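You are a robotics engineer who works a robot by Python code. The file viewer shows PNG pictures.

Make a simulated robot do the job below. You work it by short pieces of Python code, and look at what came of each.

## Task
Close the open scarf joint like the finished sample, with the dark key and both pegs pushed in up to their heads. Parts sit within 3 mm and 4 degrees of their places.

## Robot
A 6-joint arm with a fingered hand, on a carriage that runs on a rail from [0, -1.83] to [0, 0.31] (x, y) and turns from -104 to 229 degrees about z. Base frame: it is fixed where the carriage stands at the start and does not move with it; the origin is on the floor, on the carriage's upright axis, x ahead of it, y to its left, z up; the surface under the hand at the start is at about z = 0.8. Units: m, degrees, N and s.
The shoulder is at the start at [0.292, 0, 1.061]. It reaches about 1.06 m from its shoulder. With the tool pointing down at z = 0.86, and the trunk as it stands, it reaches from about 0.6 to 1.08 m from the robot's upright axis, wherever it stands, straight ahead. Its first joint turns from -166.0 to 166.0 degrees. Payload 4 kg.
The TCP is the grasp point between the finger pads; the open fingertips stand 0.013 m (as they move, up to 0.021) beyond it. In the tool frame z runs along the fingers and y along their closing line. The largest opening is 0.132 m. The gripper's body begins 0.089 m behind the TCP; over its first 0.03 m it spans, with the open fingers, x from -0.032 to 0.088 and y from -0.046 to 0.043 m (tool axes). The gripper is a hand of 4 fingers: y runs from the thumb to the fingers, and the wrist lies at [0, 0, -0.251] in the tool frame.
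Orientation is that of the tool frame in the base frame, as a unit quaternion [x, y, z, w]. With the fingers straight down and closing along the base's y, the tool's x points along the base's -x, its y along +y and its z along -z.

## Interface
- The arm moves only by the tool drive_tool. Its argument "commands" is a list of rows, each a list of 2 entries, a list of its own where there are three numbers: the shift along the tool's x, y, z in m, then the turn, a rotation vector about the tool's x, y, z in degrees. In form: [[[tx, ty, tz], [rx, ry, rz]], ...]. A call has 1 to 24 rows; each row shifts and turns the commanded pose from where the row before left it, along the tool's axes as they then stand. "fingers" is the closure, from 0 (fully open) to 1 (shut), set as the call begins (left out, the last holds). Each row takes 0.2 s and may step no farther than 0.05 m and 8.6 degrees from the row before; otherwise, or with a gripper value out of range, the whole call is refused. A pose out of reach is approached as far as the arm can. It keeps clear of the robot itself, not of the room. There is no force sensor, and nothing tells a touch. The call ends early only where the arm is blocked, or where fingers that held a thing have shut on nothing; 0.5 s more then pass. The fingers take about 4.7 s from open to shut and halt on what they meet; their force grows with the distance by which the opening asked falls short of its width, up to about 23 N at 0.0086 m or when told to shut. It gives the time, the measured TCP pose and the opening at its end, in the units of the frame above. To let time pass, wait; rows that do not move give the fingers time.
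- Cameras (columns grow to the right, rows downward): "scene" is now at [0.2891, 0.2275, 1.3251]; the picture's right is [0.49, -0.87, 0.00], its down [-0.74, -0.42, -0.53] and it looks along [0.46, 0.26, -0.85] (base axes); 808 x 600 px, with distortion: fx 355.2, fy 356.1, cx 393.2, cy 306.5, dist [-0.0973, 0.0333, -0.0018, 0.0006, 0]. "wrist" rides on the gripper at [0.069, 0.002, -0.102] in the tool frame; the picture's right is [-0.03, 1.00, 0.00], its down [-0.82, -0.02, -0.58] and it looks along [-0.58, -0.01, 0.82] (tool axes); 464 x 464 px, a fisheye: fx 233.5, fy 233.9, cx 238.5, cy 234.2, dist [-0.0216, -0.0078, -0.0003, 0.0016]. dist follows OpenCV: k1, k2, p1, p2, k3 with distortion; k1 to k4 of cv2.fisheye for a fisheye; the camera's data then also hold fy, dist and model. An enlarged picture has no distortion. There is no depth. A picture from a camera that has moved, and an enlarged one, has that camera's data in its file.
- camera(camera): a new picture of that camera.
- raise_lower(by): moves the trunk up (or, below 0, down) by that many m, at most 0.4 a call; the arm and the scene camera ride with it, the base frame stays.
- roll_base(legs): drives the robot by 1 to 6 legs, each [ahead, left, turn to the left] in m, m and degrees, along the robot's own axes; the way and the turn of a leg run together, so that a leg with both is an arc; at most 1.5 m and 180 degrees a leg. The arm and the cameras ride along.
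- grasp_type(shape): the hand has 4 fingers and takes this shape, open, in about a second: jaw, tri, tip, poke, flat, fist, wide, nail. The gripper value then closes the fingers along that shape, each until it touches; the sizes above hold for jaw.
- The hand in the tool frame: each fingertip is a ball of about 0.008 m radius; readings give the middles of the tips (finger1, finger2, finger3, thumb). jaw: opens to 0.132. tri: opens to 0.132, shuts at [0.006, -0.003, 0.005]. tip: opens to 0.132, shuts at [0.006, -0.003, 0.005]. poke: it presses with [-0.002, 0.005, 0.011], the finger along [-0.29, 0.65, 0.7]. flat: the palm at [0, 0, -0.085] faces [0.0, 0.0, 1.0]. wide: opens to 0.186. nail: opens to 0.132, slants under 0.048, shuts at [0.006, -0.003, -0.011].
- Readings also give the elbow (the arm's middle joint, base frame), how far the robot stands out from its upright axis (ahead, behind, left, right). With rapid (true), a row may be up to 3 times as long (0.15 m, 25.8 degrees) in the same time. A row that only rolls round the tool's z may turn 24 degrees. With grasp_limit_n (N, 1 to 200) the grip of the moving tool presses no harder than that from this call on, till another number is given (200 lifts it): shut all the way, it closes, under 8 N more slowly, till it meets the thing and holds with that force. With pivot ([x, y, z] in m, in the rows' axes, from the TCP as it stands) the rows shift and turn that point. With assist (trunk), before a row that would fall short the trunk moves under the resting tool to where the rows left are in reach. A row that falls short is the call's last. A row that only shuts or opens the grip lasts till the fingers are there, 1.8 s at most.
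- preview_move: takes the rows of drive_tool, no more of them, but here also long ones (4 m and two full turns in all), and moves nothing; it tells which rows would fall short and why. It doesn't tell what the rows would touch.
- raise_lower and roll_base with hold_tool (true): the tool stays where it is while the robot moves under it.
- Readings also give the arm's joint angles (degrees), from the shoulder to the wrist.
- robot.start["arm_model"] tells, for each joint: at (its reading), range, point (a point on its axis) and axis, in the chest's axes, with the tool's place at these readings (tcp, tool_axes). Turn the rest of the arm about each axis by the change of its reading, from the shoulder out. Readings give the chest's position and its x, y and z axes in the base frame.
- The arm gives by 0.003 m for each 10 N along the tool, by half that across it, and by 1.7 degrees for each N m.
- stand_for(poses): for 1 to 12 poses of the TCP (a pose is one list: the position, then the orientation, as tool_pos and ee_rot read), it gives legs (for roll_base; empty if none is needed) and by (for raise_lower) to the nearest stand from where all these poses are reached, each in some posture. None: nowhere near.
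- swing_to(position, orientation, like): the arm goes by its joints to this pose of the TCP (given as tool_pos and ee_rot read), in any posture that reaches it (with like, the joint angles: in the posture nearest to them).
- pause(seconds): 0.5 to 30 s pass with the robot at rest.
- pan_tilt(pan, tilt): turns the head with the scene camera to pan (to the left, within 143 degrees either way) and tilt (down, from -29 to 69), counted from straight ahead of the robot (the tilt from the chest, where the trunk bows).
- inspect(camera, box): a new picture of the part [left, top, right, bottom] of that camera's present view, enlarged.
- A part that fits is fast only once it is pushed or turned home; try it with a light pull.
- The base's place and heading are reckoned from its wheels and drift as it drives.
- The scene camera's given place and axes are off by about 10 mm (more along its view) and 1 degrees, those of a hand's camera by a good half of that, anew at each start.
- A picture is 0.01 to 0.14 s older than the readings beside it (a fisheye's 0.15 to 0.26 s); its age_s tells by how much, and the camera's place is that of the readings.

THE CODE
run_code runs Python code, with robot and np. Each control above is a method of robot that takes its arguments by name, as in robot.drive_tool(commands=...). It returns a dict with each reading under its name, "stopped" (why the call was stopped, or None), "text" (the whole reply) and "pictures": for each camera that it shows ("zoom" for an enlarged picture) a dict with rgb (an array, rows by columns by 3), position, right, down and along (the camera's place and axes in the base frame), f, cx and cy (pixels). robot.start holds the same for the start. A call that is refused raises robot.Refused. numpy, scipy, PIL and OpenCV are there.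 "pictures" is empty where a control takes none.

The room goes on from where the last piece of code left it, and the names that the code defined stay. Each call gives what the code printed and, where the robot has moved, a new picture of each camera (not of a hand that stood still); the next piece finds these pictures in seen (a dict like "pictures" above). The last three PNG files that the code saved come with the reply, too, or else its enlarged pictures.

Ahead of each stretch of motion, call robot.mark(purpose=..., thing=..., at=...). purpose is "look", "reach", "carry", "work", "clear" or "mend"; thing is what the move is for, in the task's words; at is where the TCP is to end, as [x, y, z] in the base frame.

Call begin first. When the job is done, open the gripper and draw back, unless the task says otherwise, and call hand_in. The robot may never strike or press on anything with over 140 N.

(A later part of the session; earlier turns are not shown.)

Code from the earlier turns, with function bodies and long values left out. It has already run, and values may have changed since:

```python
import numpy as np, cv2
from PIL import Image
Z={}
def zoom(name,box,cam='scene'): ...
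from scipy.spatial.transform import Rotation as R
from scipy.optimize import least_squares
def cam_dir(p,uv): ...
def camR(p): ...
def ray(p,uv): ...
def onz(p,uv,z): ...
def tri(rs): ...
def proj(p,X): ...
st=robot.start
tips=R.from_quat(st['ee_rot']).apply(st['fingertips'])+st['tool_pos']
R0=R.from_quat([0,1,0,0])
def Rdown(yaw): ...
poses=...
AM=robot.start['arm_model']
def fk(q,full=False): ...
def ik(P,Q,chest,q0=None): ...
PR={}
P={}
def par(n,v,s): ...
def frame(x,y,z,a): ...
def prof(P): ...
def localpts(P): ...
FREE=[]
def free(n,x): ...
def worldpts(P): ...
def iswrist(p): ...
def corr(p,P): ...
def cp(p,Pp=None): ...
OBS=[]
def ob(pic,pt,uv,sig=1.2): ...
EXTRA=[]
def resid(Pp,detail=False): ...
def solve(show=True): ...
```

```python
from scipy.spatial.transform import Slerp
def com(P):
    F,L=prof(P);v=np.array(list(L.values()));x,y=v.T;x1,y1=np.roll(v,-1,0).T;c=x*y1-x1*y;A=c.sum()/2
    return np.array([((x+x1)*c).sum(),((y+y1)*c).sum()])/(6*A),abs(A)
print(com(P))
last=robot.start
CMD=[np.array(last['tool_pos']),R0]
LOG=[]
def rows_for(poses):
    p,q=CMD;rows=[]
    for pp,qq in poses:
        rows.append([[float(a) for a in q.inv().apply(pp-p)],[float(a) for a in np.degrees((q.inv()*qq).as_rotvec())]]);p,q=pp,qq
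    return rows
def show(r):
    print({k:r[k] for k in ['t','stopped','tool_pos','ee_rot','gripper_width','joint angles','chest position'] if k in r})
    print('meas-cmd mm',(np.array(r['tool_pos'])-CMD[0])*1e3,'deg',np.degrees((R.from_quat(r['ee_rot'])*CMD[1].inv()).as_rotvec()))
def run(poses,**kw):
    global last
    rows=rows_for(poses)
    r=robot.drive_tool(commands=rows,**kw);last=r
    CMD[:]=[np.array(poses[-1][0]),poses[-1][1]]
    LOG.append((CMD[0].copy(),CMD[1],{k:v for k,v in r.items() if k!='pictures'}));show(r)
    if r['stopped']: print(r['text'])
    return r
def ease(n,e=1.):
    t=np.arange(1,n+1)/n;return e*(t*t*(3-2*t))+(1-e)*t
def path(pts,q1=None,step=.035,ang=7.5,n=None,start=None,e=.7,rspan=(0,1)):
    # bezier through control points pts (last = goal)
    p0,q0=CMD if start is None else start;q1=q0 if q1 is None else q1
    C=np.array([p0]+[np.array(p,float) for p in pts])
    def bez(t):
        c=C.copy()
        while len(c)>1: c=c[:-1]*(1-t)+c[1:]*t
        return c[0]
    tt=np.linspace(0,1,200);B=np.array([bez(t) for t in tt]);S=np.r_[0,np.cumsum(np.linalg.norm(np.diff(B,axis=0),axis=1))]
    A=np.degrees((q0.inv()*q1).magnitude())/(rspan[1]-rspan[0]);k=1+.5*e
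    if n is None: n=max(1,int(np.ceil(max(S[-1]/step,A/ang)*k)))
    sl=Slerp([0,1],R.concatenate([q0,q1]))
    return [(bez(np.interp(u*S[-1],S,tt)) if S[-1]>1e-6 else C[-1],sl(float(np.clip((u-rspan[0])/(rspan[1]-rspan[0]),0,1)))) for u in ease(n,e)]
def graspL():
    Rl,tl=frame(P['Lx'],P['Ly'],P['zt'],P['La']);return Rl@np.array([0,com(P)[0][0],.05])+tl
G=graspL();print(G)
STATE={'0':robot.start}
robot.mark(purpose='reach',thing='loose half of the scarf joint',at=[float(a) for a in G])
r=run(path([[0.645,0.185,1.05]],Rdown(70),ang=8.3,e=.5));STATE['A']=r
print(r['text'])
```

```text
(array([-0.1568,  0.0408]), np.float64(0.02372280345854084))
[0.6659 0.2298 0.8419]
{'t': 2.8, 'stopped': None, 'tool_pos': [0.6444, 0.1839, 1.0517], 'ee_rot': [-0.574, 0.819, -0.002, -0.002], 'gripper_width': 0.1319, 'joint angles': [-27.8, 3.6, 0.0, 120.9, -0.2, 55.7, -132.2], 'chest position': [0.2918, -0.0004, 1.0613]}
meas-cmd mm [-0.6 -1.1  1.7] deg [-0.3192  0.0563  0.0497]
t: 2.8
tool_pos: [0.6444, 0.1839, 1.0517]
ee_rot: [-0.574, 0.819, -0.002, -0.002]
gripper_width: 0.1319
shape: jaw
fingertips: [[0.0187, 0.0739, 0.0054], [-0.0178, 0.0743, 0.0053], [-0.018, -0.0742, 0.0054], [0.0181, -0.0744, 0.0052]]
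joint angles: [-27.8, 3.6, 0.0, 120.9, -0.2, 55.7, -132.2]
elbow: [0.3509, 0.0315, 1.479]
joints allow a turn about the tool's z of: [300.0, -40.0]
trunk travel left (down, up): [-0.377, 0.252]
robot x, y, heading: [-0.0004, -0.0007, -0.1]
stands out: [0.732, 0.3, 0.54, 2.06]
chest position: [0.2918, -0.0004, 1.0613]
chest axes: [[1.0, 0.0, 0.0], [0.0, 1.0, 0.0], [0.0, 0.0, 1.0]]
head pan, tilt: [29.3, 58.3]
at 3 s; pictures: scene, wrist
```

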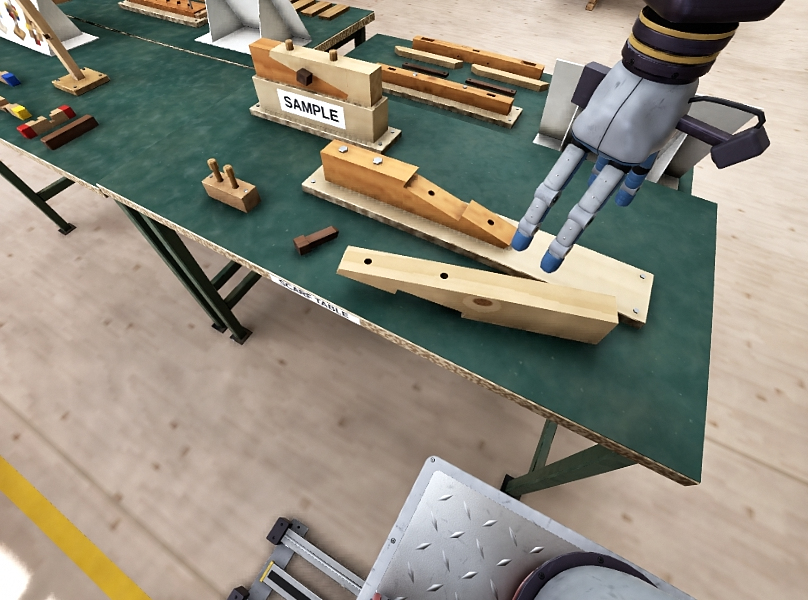

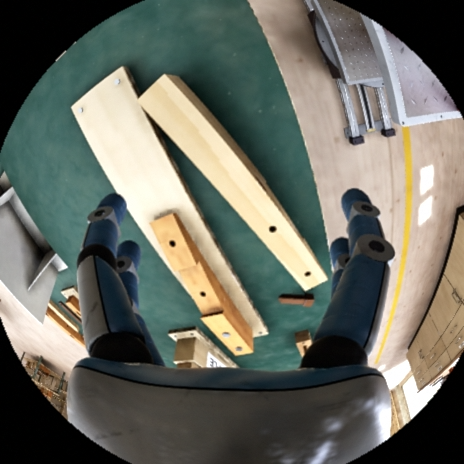

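```python
def zoom(name,box,cam='scene',up=None,pts=False):
    r=robot.inspect(camera=cam,box=[int(b) for b in box])
    p=r['pictures']['zoom'];p['cam']=cam;p['cmd']=(CMD[0].copy(),CMD[1]);p['read']={k:v for k,v in last.items() if k!='pictures'};Z[name]=p
    if cam=='wrist':
        p['rgb']=cv2.resize(p['rgb'],None,fx=2,fy=2,interpolation=cv2.INTER_CUBIC);p['f']*=2;p['cx']=p['cx']*2+.5;p['cy']=p['cy']*2+.5
    Image.fromarray(p['rgb']).save(name+'.png')
    print(name,p['position'],p['f'])
    if pts: pred(name)
    return p
def pred(name):
    p=cp(Z[name]);h,w=p['rgb'].shape[:2];s=''
    for k,X in worldpts(P).items():
        u,v=proj(p,X)[0]
        if 0<u<w and 0<v<h and (X-p['position'])@p['along']>0: s+='%s(%.0f,%.0f) '%(k,u,v)
    print(s)
zoom('wA1',[65,60,190,135],'wrist',pts=True)
zoom('wA2',[140,200,275,360],'wrist',pts=True)
zoom('wA3',[255,215,340,315],'wrist',pts=True)
```

```text
wA1 [0.6186 0.1222 1.1534] 825.0
FBnr(527,358) FBbnr(564,375) Fboltnr(520,466) FBfr(237,545) FBbfr(287,550) Fboltfr(323,586) Lendb_n(844,513) Lendb_f(749,622) Lend_n(774,482) Lend_f(661,618) 
wA2 [0.6186 0.1222 1.1534] 1146.6
Fendb_n(717,687) Fendb_f(629,705) Fend_n(723,823) Fend_f(627,840) Flip_n(558,588) Flip_f(444,615) Froot_n(567,568) Froot_f(456,595) Fstb_n(446,311) Fstb_f(329,346) Fstt_n(434,331) Fstt_f(313,367) Ftip_n(309,69) Ftip_f(181,115) Ftoe_n(330,65) Ftoe_f(206,110) Fh1(463,483) Fh2(310,223) FBnl(802,711) FBbnl(798,678) Fboltnl(759,704) FBfl(597,753) FBbfl(599,720) Fboltfl(615,734) Lstt_f(850,259) Lstb_f(850,278) Lroot_f(656,2) Lh2(813,153) 
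wA3 [0.6186 0.1222 1.1534] 1941.8
Ltoe_n(691,578) Ltoe_f(484,670) Ltip_n(684,549) Ltip_f(483,639) Lstt_n(450,194) Lstt_f(248,303) Lstb_n(457,224) Lstb_f(248,336) Lh1(499,517) Lh2(186,125)
at 3 s; pictures: wA1.png, wA2.png, wA3.png
```

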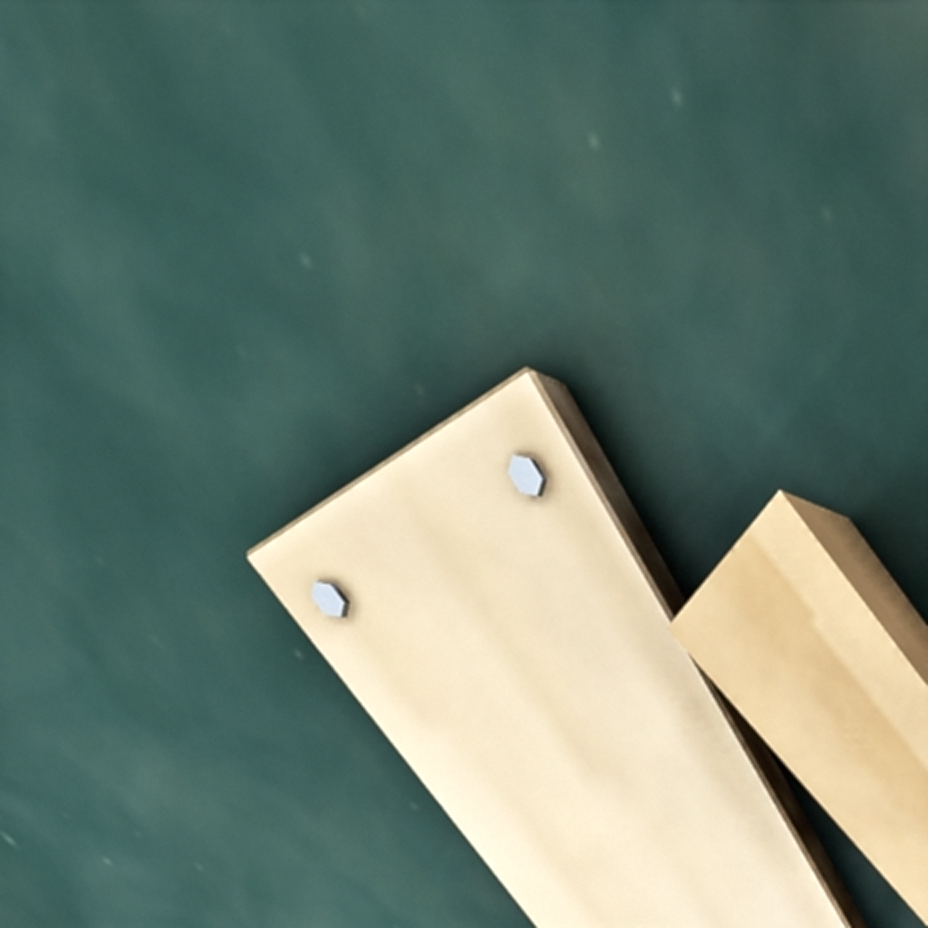

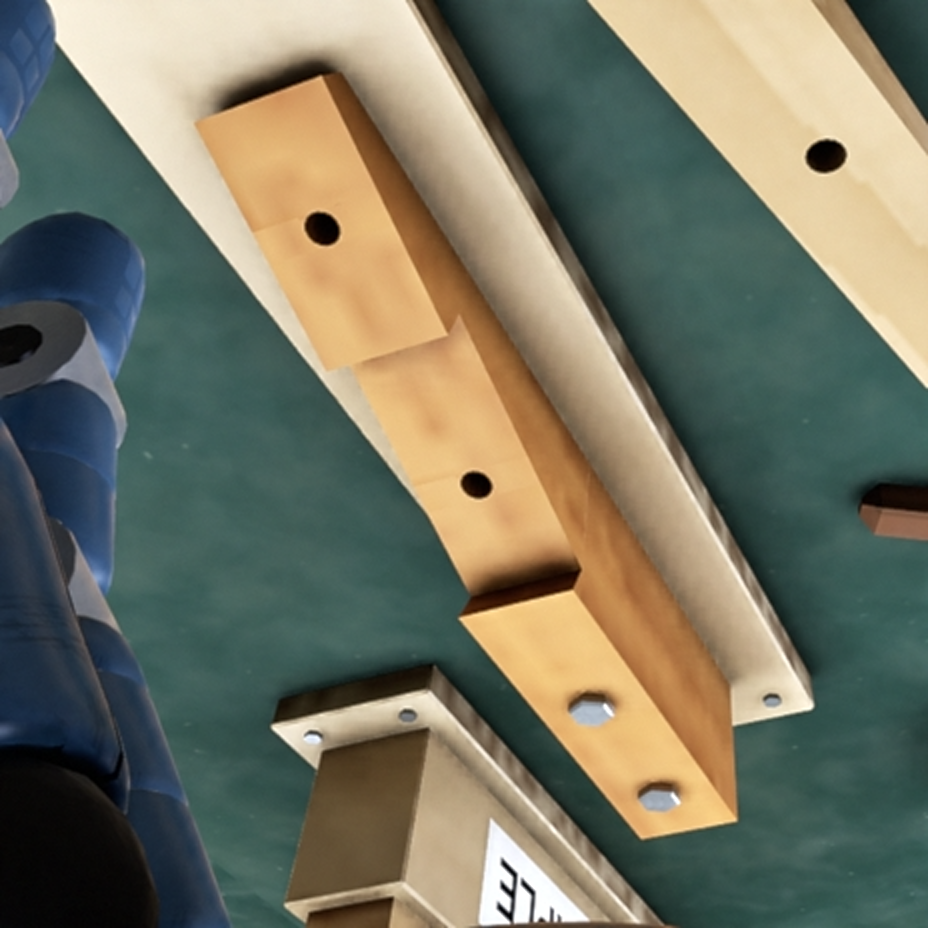

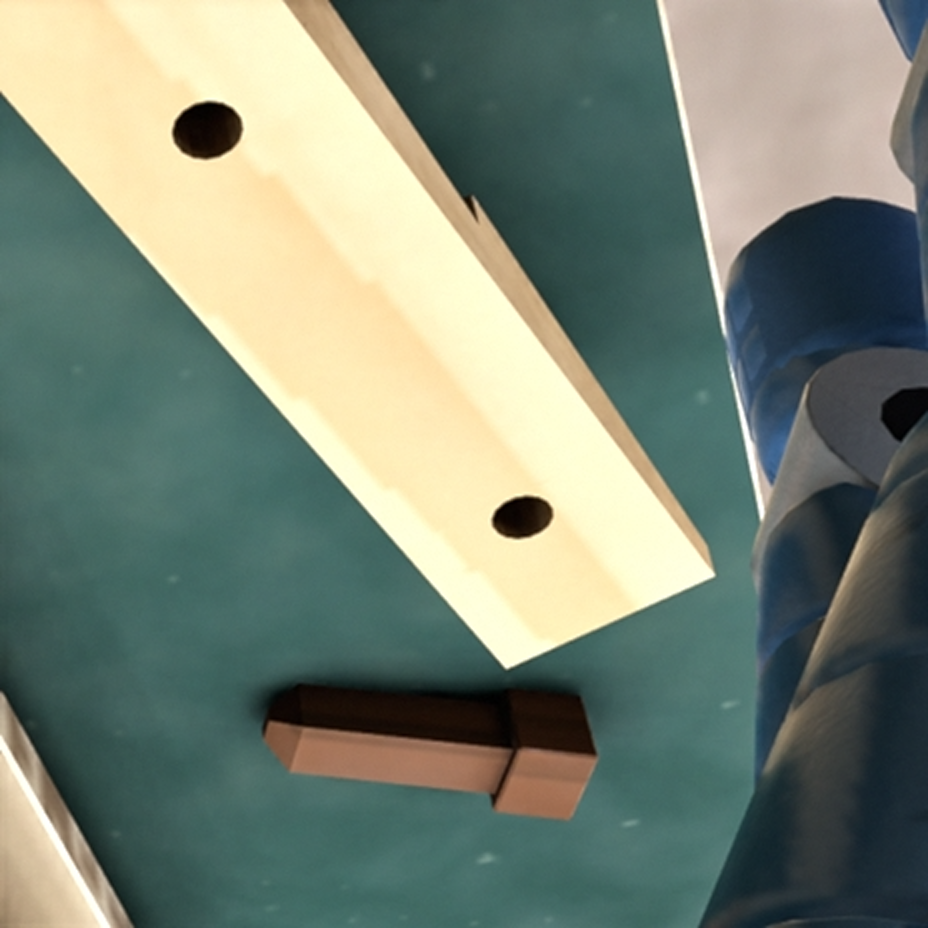

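```python
zoom('hA',[500,150,670,280])
tips=R.from_quat(last['ee_rot']).apply(last['fingertips'])+last['tool_pos']
print(proj(cp(Z['hA']),tips))
```

```text
hA [0.2891 0.2275 1.3252] 1543.3
[[245.5735 533.638 ]
 [111.7577 442.311 ]
 [458.158  167.4606]
 [585.9493 235.1327]]
at 3 s; pictures: hA.png
```

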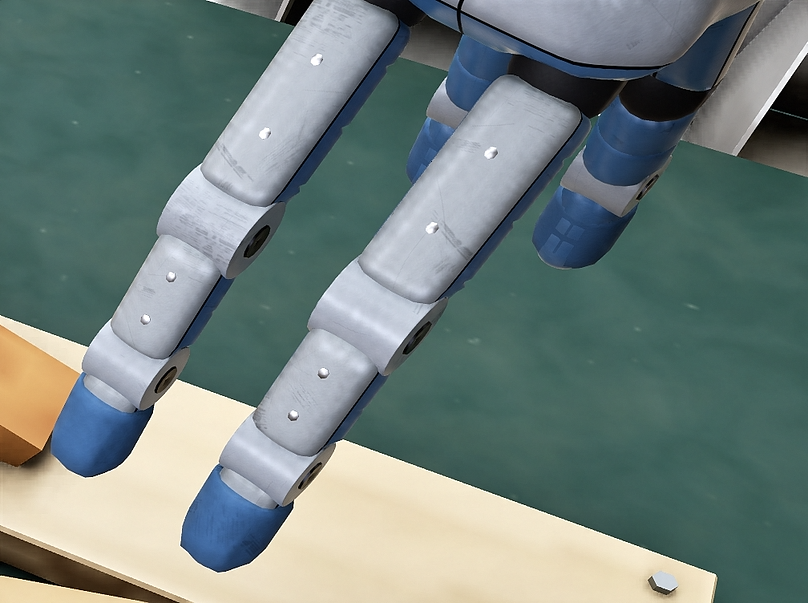

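```python
def orth(M):
    U,_,V=np.linalg.svd(M);return U@V
w0=robot.start['pictures']['wrist']
ch=np.array(robot.start['chest position'])
for k,r in STATE.items():
    w=r['pictures']['wrist'] if r['pictures'] else seen['wrist']
    p,q=fk(r['joint angles'] if k!='0' else AM['at']);p=p+ch
    print(k,'fk',p,'read',r['tool_pos'],'mount by fk',q.inv().apply(w['position']-p),(q.inv()*R.from_matrix(orth(camR(w)))).as_rotvec(degrees=True))
    q=R.from_quat(r['ee_rot']);print('   by read',q.inv().apply(w['position']-r['tool_pos']),(q.inv()*R.from_matrix(orth(camR(w)))).as_rotvec(degrees=True))
print(Z['wA1']['position'],seen['wrist']['position'],last['pictures'].keys())
r=robot.camera(camera='wrist');print(r['text'],r.keys())
```

```text
0 fk [0.5727 0.0519 1.1412] read [0.5739, 0.0519, 1.1404] mount by fk [ 0.068   0.0024 -0.1021] [-27.3963 -28.0979  88.2537]
   by read [ 0.0692  0.0025 -0.1029] [-27.3667 -28.1327  88.3628]
A fk [0.6444 0.1847 1.0505] read [0.6444, 0.1839, 1.0517] mount by fk [ 0.068   0.0031 -0.1026] [-27.3483 -28.1419  88.2207]
   by read [ 0.0674  0.0031 -0.1013] [-27.4549 -28.1105  88.1709]
[0.6186 0.1222 1.1534] [0.6186 0.1222 1.1534] dict_keys([])
taken dict_keys(['stopped', 'text', 'taken', 'pictures'])
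at 3 s; pictures: none, as the robot has not moved
```

```python
STATE['A']=dict(last,pictures=dict(seen))
free('Fb1',[.82,.62,.885]);free('Fb2',[.82,.54,.885]);free('Sb1',[.93,.58,.81]);free('Sb2',[.98,.58,.81])
for a in [('wA1','Fboltnr',(525,475)),('wA1','Fboltfr',(329,599)),('wA1','Lend_n',(781,490)),('wA1','Lendb_n',(850,518)),('wA1','Lend_f',(669,628),3),('wA1','FBnr',(529,368),3),('wA1','FBfr',(246,555),3),
('wA2','Fend_n',(737,821)),('wA2','Fend_f',(642,839)),('wA2','Fendb_n',(730,685),2),('wA2','Flip_n',(573,590)),('wA2','Flip_f',(459,617)),('wA2','Froot_n',(581,570)),('wA2','Fstb_n',(459,315)),('wA2','Fstt_n',(448,335)),('wA2','Fstt_f',(327,371)),
('wA2','Ftip_n',(322,75)),('wA2','Ftip_f',(195,123)),('wA2','Ftoe_n',(341,72)),('wA2','Fh1',(476,484)),('wA2','Fh2',(322.5,228.5)),('wA2','Fboltnl',(771,701)),('wA2','Lh2',(826,156)),
('wA3','Lh2',(207.5,129.5)),('wA3','Lh1',(522,517)),('wA3','Ltoe_n',(715,575)),('wA3','Ltoe_f',(507,668)),('wA3','Ltip_n',(708,546),2),('wA3','Lstt_n',(471,195)),
('wA2','Fb1',(658,799)),('wA2','Fb2',(591,712)),('fixed','Fb1',(164,134)),('w4','Fb1',(298,279)),('fixed','Fb2',(278,175)),('w4','Fb2',(198,280)),
('wA2','Sb1',(407,716)),('wA2','Sb2',(313,738)),('sample','Sb1',(637,536)),('sample','Sb2',(685,486)),('w4','Sb1',(136,340)),('w4','Sb2',(108,378))]: ob(*a)
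solve();_=resid(P,2)
print(graspL())
```

```text
cost 65.454323763843 244
sc_t0 0.0139±0.0020; sc_r0 0.0168±0.0014; wc_t0 0.0036±0.0012; wc_r0 -0.0084±0.0012; sc_t1 0.0030±0.0034; sc_r1 0.0016±0.0043; wc_t1 -0.0059±0.0036; wc_r1 -0.0021±0.0044; sc_t2 0.0138±0.0057; sc_r2 -0.0016±0.0062; wc_t2 -0.0167±0.0050; wc_r2 -0.0024±0.0060; zt 0.8042±0.0063; Fx 0.8068±0.0026; Fy 0.3567±0.0026; Fa 0.0011±0.0074; tb 0.0204±0.0003; W 0.0495±0.0004; H 0.0692±0.0006; s1 0.1027±0.0008; s2 0.1094±0.0008; h2 0.0554±0.0005; s3 -0.0073±0.0002; h3 0.0245±0.0003; s4 -0.0116±0.0002; h4 0.0397±0.0004; sh 0.0616±0.0005; LF 0.2978±0.0024; LL 0.3275±0.0024; Lx 0.6173±0.0017; Ly 0.3723±0.0018; La 0.2774±0.0074; bx0 -0.0594±0.0007; bx1 0.0602±0.0006; by0 -0.3659±0.0027; by1 0.3356±0.0028; bo 0.0183±0.0003; bh 0.0018±0.0005; Fb1.0 0.8072±0.0041; Fb1.1 0.6152±0.0044; Fb1.2 0.8982±0.0063; Fb2.0 0.8067±0.0036; Fb2.1 0.5356±0.0038; Fb2.2 0.8984±0.0063; Sb1.0 0.9549±0.0050; Sb1.1 0.6184±0.0051; Sb1.2 0.8261±0.0065; Sb2.0 1.0139±0.0055; Sb2.1 0.6188±0.0054; Sb2.2 0.8266±0.0066
w2 Lend_n [-1.5307  2.9746]
w2 Lendb_n [-1.5213  1.7897]
w4 Fendb_n [ 0.3386 -2.4759]
l3 FBfr [ 0.0471 -2.1744]
l3 FBbnr [-2.0926  0.6291]
w2 FBfr [1.9813 1.8445]
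wA2 Fend_f [-1.5331 -1.2974]
w4 Sb2 [ 2.1477 -1.0832]
[0.6592 0.2252 0.8542]
at 3 s; pictures: none, as the robot has not moved
```

```python
G=graspL()
robot.mark(purpose='reach',thing='loose half of the scarf joint',at=[float(a) for a in G])
r=run(path([[G[0],G[1],1.0],[G[0],G[1],0.925]],Rdown(90+np.degrees(P['La'])),ang=7))
zoom('wB1',[150,30,330,130],'wrist',pts=True)
zoom('wB2',[160,260,320,370],'wrist',pts=True)
zoom('hB',[430,190,600,320])
```

```text
{'t': 4.5, 'stopped': None, 'tool_pos': [0.6581, 0.224, 0.926], 'ee_rot': [0.799, -0.601, 0.001, 0.001], 'gripper_width': 0.1319, 'joint angles': [-31.6, 18.2, 0.0, 124.4, -0.1, 37.6, -164.4], 'chest position': [0.2917, -0.0005, 1.0613]}
meas-cmd mm [-1.0848 -1.2268  1.    ] deg [-0.1605 -0.0224  0.2055]
wB1 [0.6758 0.1595 1.0275] 769.4

wB2 [0.6758 0.1595 1.0275] 1124.2
Ltoe_n(543,615) Ltoe_f(374,617) Ltip_n(540,580) Ltip_f(378,582) Lstt_n(543,303) Lstt_f(363,305) Lstb_n(546,339) Lstb_f(358,341) Lh1(456,541) Lh2(444,225) 
hB [0.289  0.2274 1.3252] 1592.6
at 5 s; pictures: scene, wrist, wB1.png, wB2.png, hB.png
```

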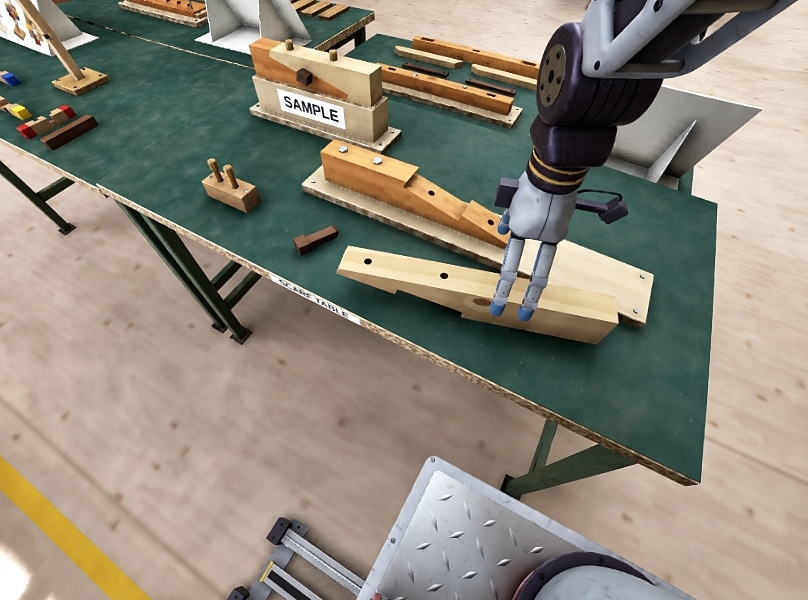

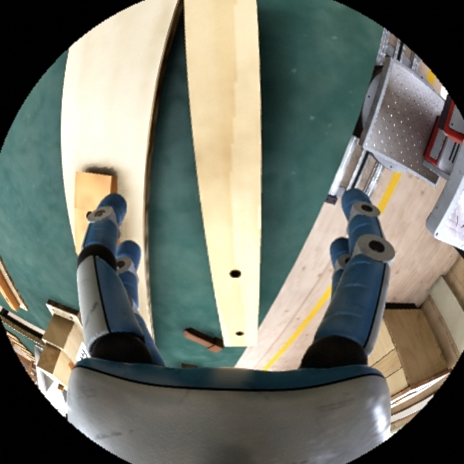

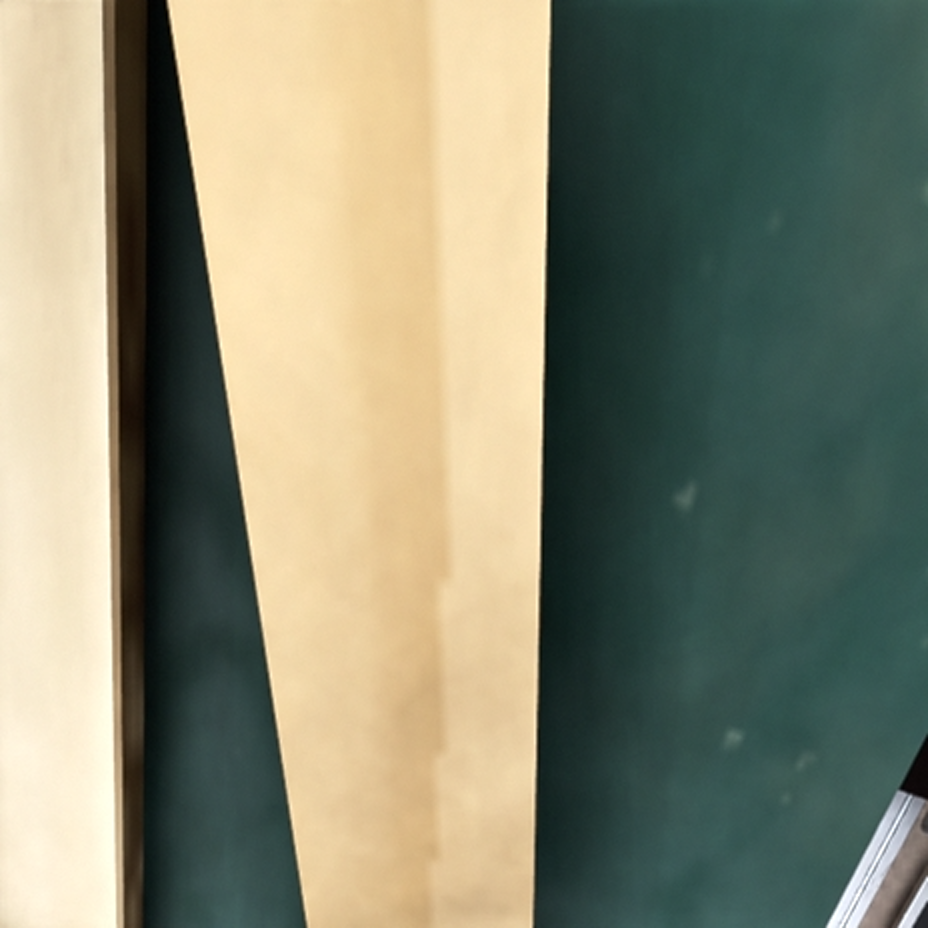

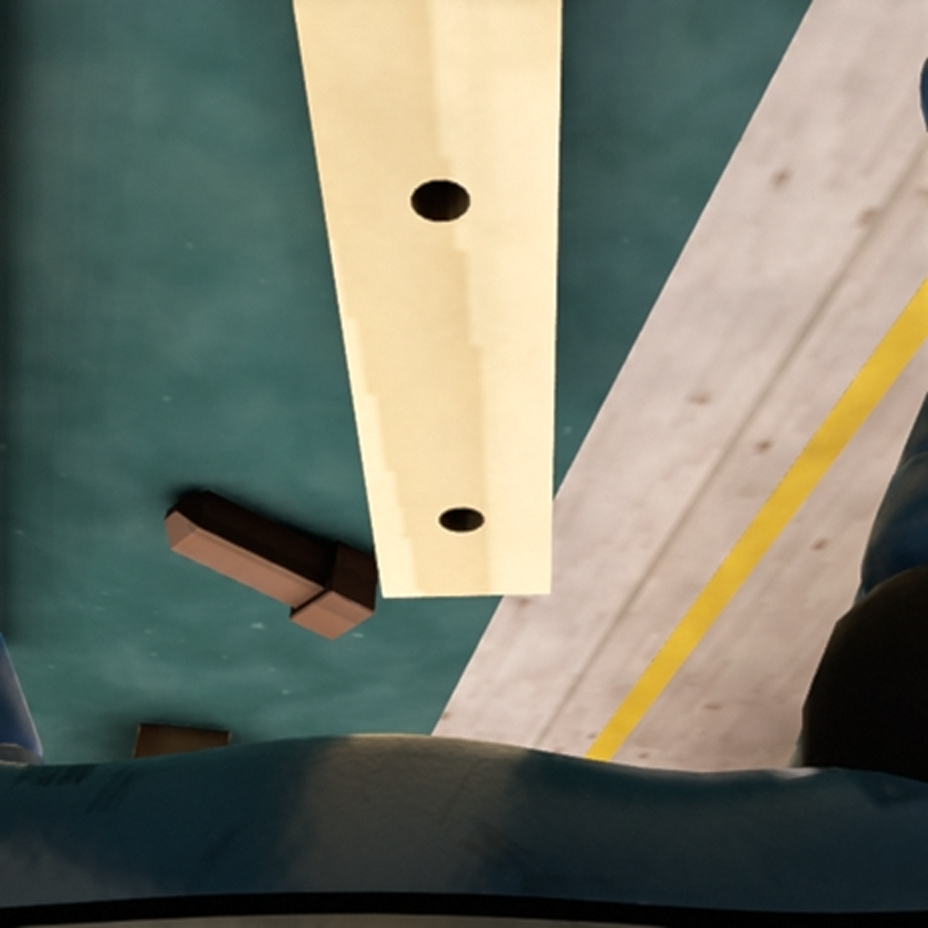

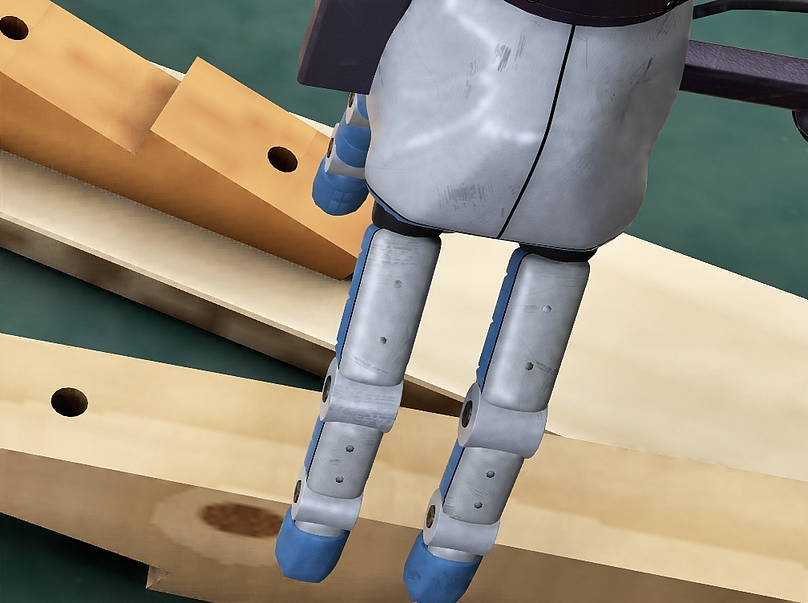

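```python
STATE['B']=dict(last,pictures=dict(seen))
zoom('wB3',[60,150,150,240],'wrist',pts=True)
def mountstats():
    T=[];Q=[]
    for k,r in STATE.items():
        w=r['pictures']['wrist'];q=R.from_quat(r['ee_rot']);Rw=R.from_matrix(orth(camR(w)))
        Q.append(q.inv()*Rw)
    Qm=R.concatenate(Q).mean()
    for k,r in STATE.items():
        w=r['pictures']['wrist'];q=R.from_matrix(orth(camR(w)))*Qm.inv()
        T.append(q.inv().apply(w['position']-r['tool_pos']))
    return np.array(T),Qm,np.array([(Qm.inv()*q).as_rotvec(degrees=True) for q in Q])
T,MQ,dq=mountstats();print(T,dq)
MT=np.array([.0686,.0024,-.1020])
def toolpose(w):
    q=R.from_matrix(orth(camR(w)))*MQ.inv();return w['position']-q.apply(MT),q
TP={k:toolpose(r['pictures']['wrist']) for k,r in STATE.items()}
for k,(p,q) in TP.items(): print(k,p,(q*R0.inv()).as_euler('zxy',degrees=True))
TPM={k:(p,q.as_matrix()) for k,(p,q) in TP.items()}
for i,(y,z) in enumerate([(.06,-.07),(.07,-.055),(.083,-.03),(.085,-.02)]): par('scr%dy'%i,y,1);par('scr%dz'%i,z,1)
for i,(y,z) in enumerate([(.07,-.04),(.077,-.012)]): par('dsc%dy'%i,y,1);par('dsc%dz'%i,z,1);par('dsc%dw'%i,.011,1)
par('fx1',.0185,.0004);par('fx2',-.0179,.0004)
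_w0=worldpts
def worldpts(P):
    o=_w0(P);t={}
    for f in '12':
        x=P['fx'+f]
        for i in range(4): t['scr%s%d'%(f,i)]=[x,P['scr%dy'%i],P['scr%dz'%i]]
        for i in range(2):
            t['dp%s%d'%(f,i)]=[x+P['dsc%dw'%i],P['dsc%dy'%i],P['dsc%dz'%i]];t['dm%s%d'%(f,i)]=[x-P['dsc%dw'%i],P['dsc%dy'%i],P['dsc%dz'%i]]
    t['dpT1']=[.0181+P['dsc1w'],-P['dsc1y'],P['dsc1z']];t['dp31']=[-.018+P['dsc1w'],-P['dsc1y'],P['dsc1z']]
    for k in '0AB':
        p,M=TPM[k]
        for n,v in t.items(): o[k+n]=p+M@np.array(v)
    return o
for a in [('wB2','Lh2',(440.5,200.5)),('wB2','Lh1',(461.5,519.5)),('wB2','Ltoe_n',(550,594)),('wB2','Ltoe_f',(383,597))]: ob(*a)
for pic,k,f,L in [('hA','A','1',[(491,153),(432,228),(323,372),(293,415)]),('hA','A','2',[(317,60),(265,133),(171,276),(146,319)]),
 ('hB','B','1',[(547,309),(529,366),(490,474),(478,505)]),('hB','B','2',[(398,284),(383,340),(350,449),(339,480)]),
 ('h1','0','1',[None,(800,147),(498,290),(421.5,333)]),('h1','0','2',[None,(778,15),(499,166),(428.5,211.5)])]:
    for i,uv in enumerate(L):
        if uv: ob(pic,'%sscr%s%d'%(k,f,i),uv,2)
for a in [('h1','0dp10',(644,301)),('h1','0dp11',(377,440)),('h1','0dp20',(634,168)),('h1','0dp21',(387,313)),('hA','Adp10',(416,339)),('hA','Adp11',(310,474)),('hA','Adp20',(256,242)),('hA','Adp21',(165,380)),
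 ('hB','Bdm10',(467,413)),('hB','Bdm11',(431,517)),('hB','Bdm20',(327,387)),('hB','Bdm21',(297,492)),('wh2','0dp11',(205,140)),('wh2','0dp10',(238,245)),('wh1','0dpT1',(210,152)),('wh1','0dp31',(283,293))]: ob(*a,2.5)
LINES=[]
def lob(pic,a,b,uv,sig=1.2): LINES.append((pic,a,b,cam_dir(Z[pic],uv),sig/Z[pic]['f']))
def lres(Pp,w):
    out=[];cc={}
    for pic,a,b,d,s in LINES:
        if pic not in cc: cc[pic]=corr(Z[pic],Pp)
        Rc,t=cc[pic];n=np.cross(w[a]-t,w[b]-t)@Rc;out.append(n@(d/d[2])/np.linalg.norm(n[:2])/s)
    return np.array(out)
EXTRA.append(lres)
for uv in [(168,2),(306,925)]: lob('wB1','Lend_f','Ltoe_f',uv,2)
for uv in [(551,2),(533,925)]: lob('wB1','Lend_n','Ltoe_n',uv,2)
solve();_=resid(P,2);print(lres(P,worldpts(P)));print(graspL())
```

```text
wB3 [0.6758 0.1595 1.0275] 1415.8
Fstb_f(331,900) Ftip_n(605,394) Ftip_f(228,306) Ftoe_n(655,403) Ftoe_f(307,322) Fh2(423,677) 
[[ 0.0692  0.0024 -0.1029]
 [ 0.0673  0.0032 -0.1014]
 [ 0.0672  0.001  -0.1013]] [[ 0.0264 -0.0793  0.0834]
 [-0.0308  0.0418 -0.0673]
 [ 0.0043  0.0375 -0.0162]]
0 [0.5733 0.0519 1.1413] [ 0.0006 -0.0158  0.0268]
A [0.6441 0.1854 1.0511] [70.1288 -0.2923  0.0405]
B [0.659  0.2258 0.9253] [106.1346  -0.1701  -0.0033]
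cost 262.1970336612909 348
sc_t0 0.0081±0.0010; sc_r0 0.0120±0.0009; wc_t0 0.0015±0.0004; wc_r0 -0.0004±0.0010; sc_t1 0.0013±0.0030; sc_r1 0.0053±0.0017; wc_t1 -0.0024±0.0032; wc_r1 -0.0012±0.0014; sc_t2 0.0120±0.0047; sc_r2 -0.0039±0.0019; wc_t2 -0.0159±0.0046; wc_r2 -0.0030±0.0018; zt 0.7966±0.0056; Fx 0.8126±0.0008; Fy 0.3616±0.0007; Fa 0.0056±0.0022; tb 0.0202±0.0003; W 0.0506±0.0002; H 0.0702±0.0003; s1 0.1044±0.0002; s2 0.1113±0.0003; h2 0.0562±0.0003; s3 -0.0074±0.0002; h3 0.0247±0.0003; s4 -0.0118±0.0001; h4 0.0402±0.0003; sh 0.0625±0.0002; LF 0.3012±0.0007; LL 0.3343±0.0007; Lx 0.6194±0.0005; Ly 0.3773±0.0005; La 0.2817±0.0022; bx0 -0.0606±0.0005; bx1 0.0615±0.0006; by0 -0.3738±0.0009; by1 0.3396±0.0010; bo 0.0188±0.0003; bh 0.0018±0.0005; Fb1.0 0.8125±0.0017; Fb1.1 0.6243±0.0019; Fb1.2 0.8905±0.0057; Fb2.0 0.8121±0.0015; Fb2.1 0.5435±0.0016; Fb2.2 0.8911±0.0057; Sb1.0 0.9623±0.0023; Sb1.1 0.6272±0.0021; Sb1.2 0.8167±0.0058; Sb2.0 1.0223±0.0026; Sb2.1 0.6276±0.0023; Sb2.2 0.8172±0.0059; scr0y 0.0492±0.0007; scr0z -0.0817±0.0056; scr1y 0.0573±0.0003; scr1z -0.0693±0.0056; scr2y 0.0716±0.0003; scr2z -0.0410±0.0055; scr3y 0.0751±0.0003; scr3z -0.0313±0.0055; dsc0y 0.0592±0.0003; dsc0z -0.0491±0.0056; dsc0w 0.0086±0.0003; dsc1y 0.0713±0.0003; dsc1z -0.0173±0.0056; dsc1w 0.0084±0.0003; fx1 0.0179±0.0003; fx2 -0.0192±0.0004
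w2 Fboltnr [0.1931 4.9212]
w2 Fboltfr [1.5528 4.4495]
w2 Lend_n [-0.3977  5.4712]
w2 Lendb_n [-0.574   5.1961]
w4 Fend_n [ 1.3906 -2.3077]
w4 Fend_f [ 1.0126 -1.7993]
w4 Fendb_n [ 0.2869 -2.6716]
f2 Ftoe_n [-2.0661 -0.3929]
l3 FBfr [-0.0188 -2.1061]
w2 FBnr [0.3896 3.4227]
w2 FBfr [2.0616 4.2732]
wA1 Lendb_n [-1.0878  2.4776]
w4 Sb2 [ 2.6993 -0.8201]
wB2 Lh2 [-3.4856  4.7865]
wB2 Lh1 [-8.7763  6.6838]
wB2 Ltoe_n [-9.2804  8.0169]
wB2 Ltoe_f [-10.5987   6.932 ]
wh2 0dp11 [1.9938 0.382 ]
wh1 0dpT1 [3.9525 0.6315]
[11.5059  2.6282 11.5921  2.6213]
[0.6629 0.2273 0.8466]
at 5 s; pictures: wB3.png
```

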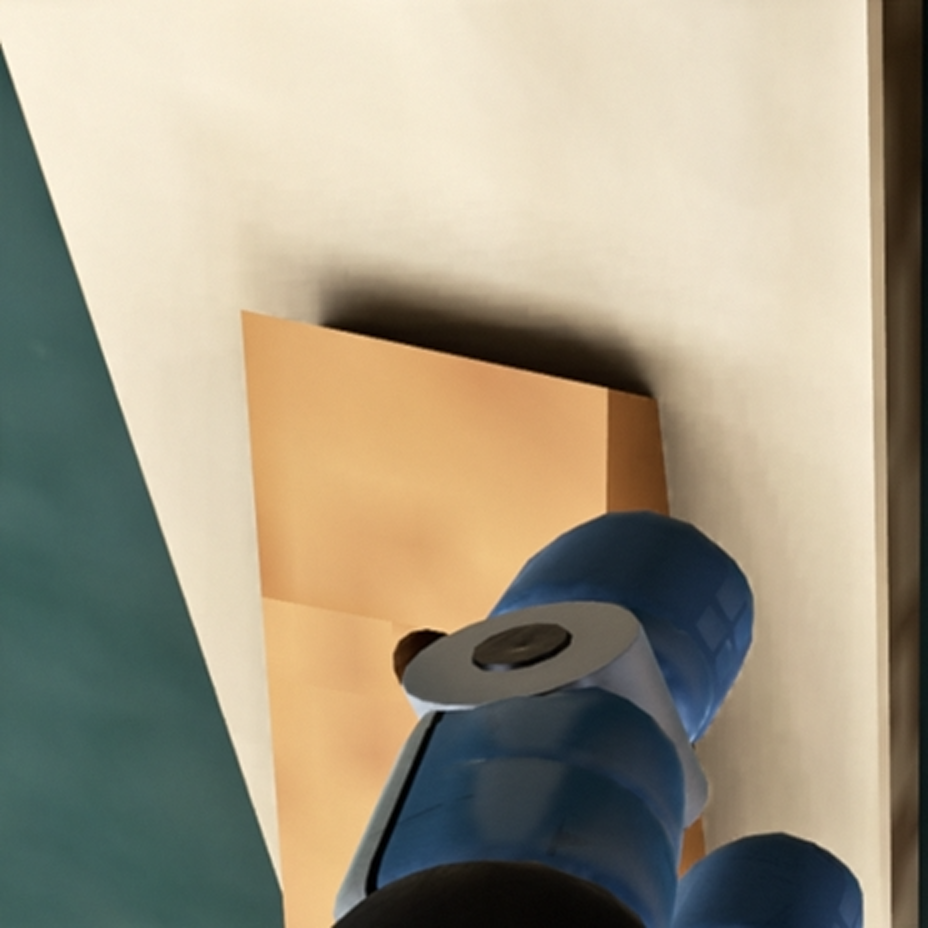

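```python
zoom('wB2b',[160,260,320,370],'wrist')
zoom('hBb',[430,190,600,320])
def blob(name,uv,r=45,dark=True,th=None):
    g=cv2.cvtColor(Z[name]['rgb'],cv2.COLOR_RGB2GRAY).astype(float);u,v=int(uv[0]),int(uv[1])
    u0,v0=max(u-r,0),max(v-r,0);s=g[v0:v+r,u0:u+r]
    t=(np.median(s)+np.percentile(s,2))/2 if th is None else th
    n,l,stt,c=cv2.connectedComponentsWithStats((s<t).astype(np.uint8));i=1+np.argmax(stt[1:,4]);return c[i]+[u0,v0],stt[i,2:4]
for n in ['wB2','wB2b']: print(n,blob(n,(440,200)),blob(n,(461,519)),Z[n]['age_s'],Z[n]['along'],Z[n]['right'])
for n in ['hB','hBb']: print(n,blob(n,(69,402),30),blob(n,(529,366),9),blob(n,(490,474),9))
```

```text
wB2b [0.6758 0.1595 1.0275] 1124.2
hBb [0.289  0.2274 1.3252] 1592.6
wB2 (array([439.9659, 200.3687]), array([58, 41], dtype=int32)) (array([461.143 , 519.4423]), array([45, 24], dtype=int32)) 0.241 [-0.1468  0.557  -0.8174] [-0.9673 -0.2538  0.0008]
wB2b (array([439.9878, 200.3842]), array([58, 41], dtype=int32)) (array([461.1827, 519.4543]), array([45, 24], dtype=int32)) 0.241 [-0.1468  0.557  -0.8174] [-0.9673 -0.2538  0.0008]
hB (array([ 68.857 , 401.7704]), array([37, 29], dtype=int32)) (array([529.7576, 366.2121]), array([8, 9], dtype=int32)) (array([490.4583, 475.0417]), array([8, 6], dtype=int32))
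hBb (array([ 68.857 , 401.7704]), array([37, 29], dtype=int32)) (array([529.75  , 366.3438]), array([8, 8], dtype=int32)) (array([490.52, 475.  ]), array([8, 6], dtype=int32))
at 5 s; pictures: wB2b.png, hBb.png
```

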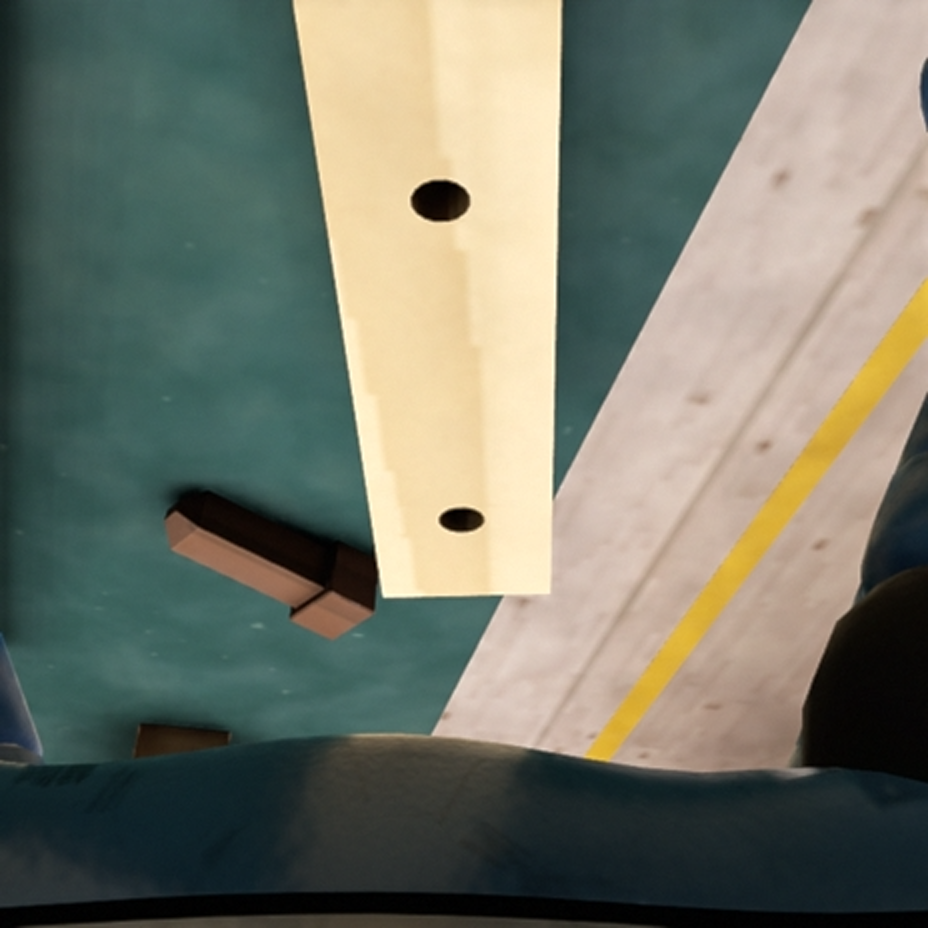

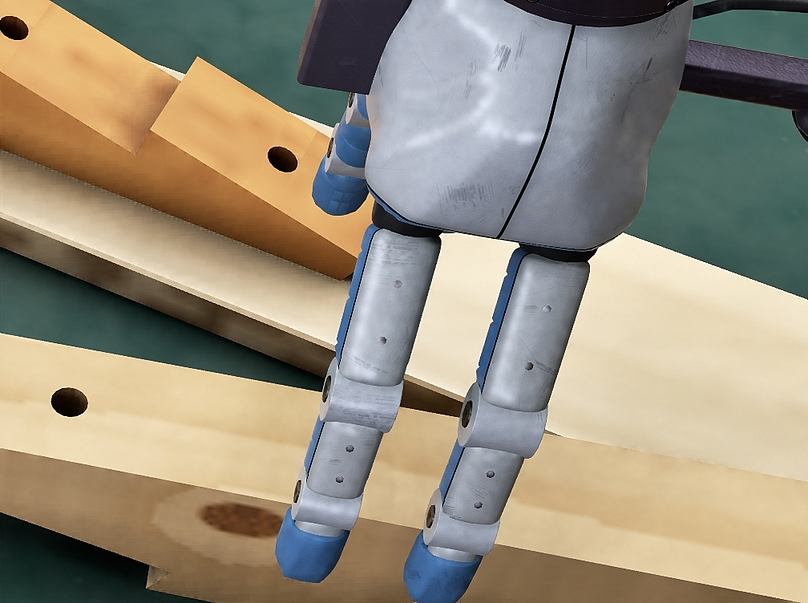

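```python
for a in [('wB3','Ftip_f',(241,310)),('wB3','Ftip_n',(608,388)),('wB3','Ftoe_n',(656,399),2)]: ob(*a)
for n,p in Z.items():
    p['stop']='A' if n[1:2]=='A' else 'B' if n[1:2]=='B' else '0'
def stopcorr(k,Pp):
    # error of the true tool pose at a stop, about the wrist, in base axes
    if k+'_t0' not in Pp: return np.eye(3),np.zeros(3)
    p,M=TPM[k];c=p+M@np.array([0,0,-.15])
    E=cv2.Rodrigues(np.array([Pp[k+'_r%d'%i] for i in range(3)]))[0]
    return E,c-E@c+np.array([Pp[k+'_t%d'%i] for i in range(3)])
_corr0=corr
def corr(p,Pp):
    Rc,t=_corr0(p,Pp)
    if iswrist(p) and 'stop' in p:
        E,d=stopcorr(p['stop'],Pp);return E@Rc,E@t+d
    return Rc,t
_w1=worldpts
def worldpts(Pp):
    o=_w1(Pp)
    for k in '0AB':
        E,d=stopcorr(k,Pp)
        for n in o:
            if n[0]==k: o[n]=E@o[n]+d
    return o
def resid(Pp,detail=False):
    w=worldpts(Pp);cc={};out=[]
    for pic,pt,d,s,uv in OBS:
        if pic not in cc: cc[pic]=corr(Z[pic],Pp)
        Rc,t=cc[pic];c=(w[pt]-t)@Rc;cam='wc' if iswrist(Z[pic]) else 'sc'
        e=(c[:2]/c[2]*(1+Pp.get(cam+'_f',0))+[Pp.get(cam+'_u',0),Pp.get(cam+'_v',0)]-d[:2]/d[2])/s
        out.append(e)
        if detail and np.linalg.norm(e)>detail: print(pic,pt,e)
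    for f in EXTRA: out.append(f(Pp,w))
    out.append([(Pp[n]-m)/s for n,(m,s) in PR.items()])
    return np.concatenate(out)
Psave,PRsave=dict(P),dict(PR)
for c in('wc','sc'):
    for s in 'fuv': par(c+'_'+s,0,.01)
solve();_=resid(P,2);print(lres(P,worldpts(P)));print(graspL())
P.clear();P.update(Psave);PR.clear();PR.update(PRsave)
for k in '0AB':
    for i in range(3): par(k+'_t%d'%i,0,.001);par(k+'_r%d'%i,0,np.radians(.4))
solve();_=resid(P,2);print(lres(P,worldpts(P)));print(graspL())
```

```text
cost 254.2784923298575 360
sc_t0 0.0130±0.0012; sc_r0 0.0165±0.0028; wc_t0 0.0020±0.0005; wc_r0 -0.0177±0.0021; sc_t1 0.0003±0.0030; sc_r1 -0.0092±0.0026; wc_t1 -0.0021±0.0033; wc_r1 0.0081±0.0017; sc_t2 0.0113±0.0049; sc_r2 -0.0103±0.0020; wc_t2 -0.0233±0.0047; wc_r2 -0.0083±0.0019; zt 0.7982±0.0057; Fx 0.8123±0.0008; Fy 0.3654±0.0009; Fa 0.0089±0.0025; tb 0.0202±0.0004; W 0.0508±0.0002; H 0.0713±0.0003; s1 0.1055±0.0004; s2 0.1122±0.0004; h2 0.0572±0.0003; s3 -0.0076±0.0002; h3 0.0250±0.0003; s4 -0.0120±0.0002; h4 0.0408±0.0003; sh 0.0633±0.0002; LF 0.3072±0.0012; LL 0.3352±0.0009; Lx 0.6170±0.0005; Ly 0.3790±0.0007; La 0.2887±0.0024; bx0 -0.0610±0.0005; bx1 0.0613±0.0006; by0 -0.3751±0.0011; by1 0.3459±0.0015; bo 0.0188±0.0003; bh 0.0020±0.0005; Fb1.0 0.8114±0.0016; Fb1.1 0.6329±0.0023; Fb1.2 0.8938±0.0058; Fb2.0 0.8114±0.0014; Fb2.1 0.5503±0.0020; Fb2.2 0.8940±0.0058; Sb1.0 0.9658±0.0024; Sb1.1 0.6395±0.0029; Sb1.2 0.8168±0.0059; Sb2.0 1.0275±0.0029; Sb2.1 0.6409±0.0031; Sb2.2 0.8168±0.0060; scr0y 0.0489±0.0007; scr0z -0.0844±0.0057; scr1y 0.0574±0.0003; scr1z -0.0717±0.0057; scr2y 0.0716±0.0003; scr2z -0.0437±0.0057; scr3y 0.0751±0.0003; scr3z -0.0341±0.0057; dsc0y 0.0605±0.0004; dsc0z -0.0529±0.0057; dsc0w 0.0098±0.0004; dsc1y 0.0723±0.0003; dsc1z -0.0212±0.0057; dsc1w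 0.0095±0.0003; fx1 0.0184±0.0003; fx2 -0.0187±0.0003; wc_f 0.0079±0.0024; wc_u 0.0065±0.0010; wc_v 0.0128±0.0027; sc_f -0.0131±0.0026; sc_u -0.0019±0.0029; sc_v -0.0066±0.0032
w2 Fboltnr [1.1472 2.6575]
l3 Fboltfr [0.2465 2.067 ]
w2 Fboltfr [2.1579 1.7053]
w2 Lend_n [-0.7148  4.3318]
w2 Lendb_n [-0.7577  2.5064]
w4 Fendb_n [ 0.7392 -2.2187]
f2 Ftoe_n [-2.445  -0.5748]
l3 FBbnr [-1.8466  0.8226]
w2 FBnr [0.9766 1.9152]
w2 FBfr [2.3914 2.4813]
wA1 Fboltfr [ 0.1051 -2.206 ]
wA1 Lend_n [-0.1796  3.1794]
wB2 Lh2 [-3.0474  6.9666]
wB2 Lh1 [-8.1002  4.3303]
wB2 Ltoe_n [-9.824   3.8941]
wB2 Ltoe_f [-8.6913  3.1972]
h1 0dp11 [-1.8905 -1.7111]
hA Adp11 [1.3543 1.9348]
wh2 0dp11 [-1.2303  2.1238]
wh2 0dp10 [-4.2787  0.7876]
wh1 0dpT1 [2.8746 1.3628]
wB3 Ftip_f [-1.9199 -9.463 ]
wB3 Ftoe_n [ 0.2376 -2.0207]
[ 9.1177  1.3993  7.6036 -0.9239]
[0.6616 0.2289 0.8482]
cost 55.23882478112312 372
sc_t0 0.0089±0.0019; sc_r0 0.0128±0.0017; wc_t0 0.0030±0.0006; wc_r0 -0.0051±0.0027; sc_t1 0.0013±0.0031; sc_r1 0.0012±0.0029; wc_t1 -0.0030±0.0032; wc_r1 -0.0024±0.0034; sc_t2 0.0110±0.0052; sc_r2 -0.0027±0.0041; wc_t2 -0.0162±0.0047; wc_r2 -0.0036±0.0028; zt 0.7980±0.0057; Fx 0.8109±0.0018; Fy 0.3629±0.0017; Fa 0.0042±0.0048; tb 0.0201±0.0004; W 0.0504±0.0003; H 0.0703±0.0005; s1 0.1043±0.0006; s2 0.1111±0.0006; h2 0.0563±0.0004; s3 -0.0074±0.0002; h3 0.0249±0.0003; s4 -0.0118±0.0002; h4 0.0403±0.0003; sh 0.0625±0.0004; LF 0.3020±0.0018; LL 0.3331±0.0018; Lx 0.6183±0.0013; Ly 0.3785±0.0015; La 0.2789±0.0048; bx0 -0.0605±0.0006; bx1 0.0612±0.0006; by0 -0.3724±0.0020; by1 0.3405±0.0021; bo 0.0187±0.0003; bh 0.0018±0.0005; Fb1.0 0.8109±0.0028; Fb1.1 0.6258±0.0033; Fb1.2 0.8921±0.0058; Fb2.0 0.8107±0.0025; Fb2.1 0.5449±0.0028; Fb2.2 0.8924±0.0058; Sb1.0 0.9609±0.0036; Sb1.1 0.6291±0.0037; Sb1.2 0.8181±0.0060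; Sb2.0 1.0211±0.0040; Sb2.1 0.6296±0.0039; Sb2.2 0.8183±0.0060; scr0y 0.0486±0.0009; scr0z -0.0817±0.0057; scr1y 0.0576±0.0005; scr1z -0.0697±0.0056; scr2y 0.0720±0.0005; scr2z -0.0415±0.0056; scr3y 0.0755±0.0005; scr3z -0.0319±0.0056; dsc0y 0.0599±0.0005; dsc0z -0.0499±0.0056; dsc0w 0.0089±0.0003; dsc1y 0.0715±0.0005; dsc1z -0.0175±0.0056; dsc1w 0.0082±0.0003; fx1 0.0185±0.0003; fx2 -0.0185±0.0004; 0_t0 0.0001±0.0009; 0_r0 0.0009±0.0033; 0_t1 -0.0003±0.0009; 0_r1 0.0006±0.0030; 0_t2 -0.0002±0.0008; 0_r2 0.0071±0.0043; A_t0 0.0008±0.0007; A_r0 -0.0003±0.0029; A_t1 0.0009±0.0007; A_r1 0.0038±0.0033; A_t2 -0.0007±0.0007; A_r2 -0.0004±0.0043; B_t0 -0.0010±0.0008; B_r0 0.0066±0.0029; B_t1 -0.0004±0.0008; B_r1 0.0001±0.0035; B_t2 0.0010±0.0009; B_r2 -0.0189±0.0044
l3 FBfr [ 0.2175 -2.3759]
wB2 Lh2 [-0.0886  2.7963]
[-1.0565  0.1897  0.1646  0.0252]
[0.6611 0.2289 0.848 ]
at 5 s; pictures: none, as the robot has not moved
```

```python
last=robot.pause(seconds=0.5);show(last)
zoom('wC2',[160,260,320,370],'wrist')
zoom('wC3',[60,150,150,240],'wrist')
zoom('hC',[430,190,600,320])
for n in ['wB2','wC2']: print(n,blob(n,(440,200)),blob(n,(461,519)),Z[n]['age_s'],Z[n]['along'],Z[n]['right'])
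for n in ['hB','hC']: print(n,blob(n,(69,402),30),blob(n,(529,366),9),blob(n,(490,474),9))
```

```text
{'t': 5.0, 'stopped': None, 'tool_pos': [0.6581, 0.2243, 0.9259], 'ee_rot': [0.799, -0.602, 0.001, 0.001], 'gripper_width': 0.1319, 'joint angles': [-31.6, 18.2, 0.0, 124.4, -0.1, 37.5, -164.3], 'chest position': [0.2918, -0.0004, 1.0612]}
meas-cmd mm [-1.0848 -0.9268  0.9   ] deg [-0.1604 -0.0224  0.114 ]
wC2 [0.6757 0.1597 1.0273] 1124.2
wC3 [0.6757 0.1597 1.0273] 1415.8
hC [0.2891 0.2275 1.3251] 1592.6
wB2 (array([439.9659, 200.3687]), array([58, 41], dtype=int32)) (array([461.143 , 519.4423]), array([45, 24], dtype=int32)) 0.241 [-0.1468  0.557  -0.8174] [-0.9673 -0.2538  0.0008]
wC2 (array([430.8571, 215.483 ]), array([59, 42], dtype=int32)) (array([443.1831, 535.0595]), array([45, 24], dtype=int32)) 0.219 [-0.1454  0.5576 -0.8173] [-0.9678 -0.2517  0.0004]
hB (array([ 68.857 , 401.7704]), array([37, 29], dtype=int32)) (array([529.7576, 366.2121]), array([8, 9], dtype=int32)) (array([490.4583, 475.0417]), array([8, 6], dtype=int32))
hC (array([ 69.0191, 401.8351]), array([37, 29], dtype=int32)) (array([528.92, 365.68]), array([6, 7], dtype=int32)) (array([488.7209, 474.2558]), array([9, 7], dtype=int32))
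at 5 s; pictures: scene, wrist, wC2.png, wC3.png, hC.png
```

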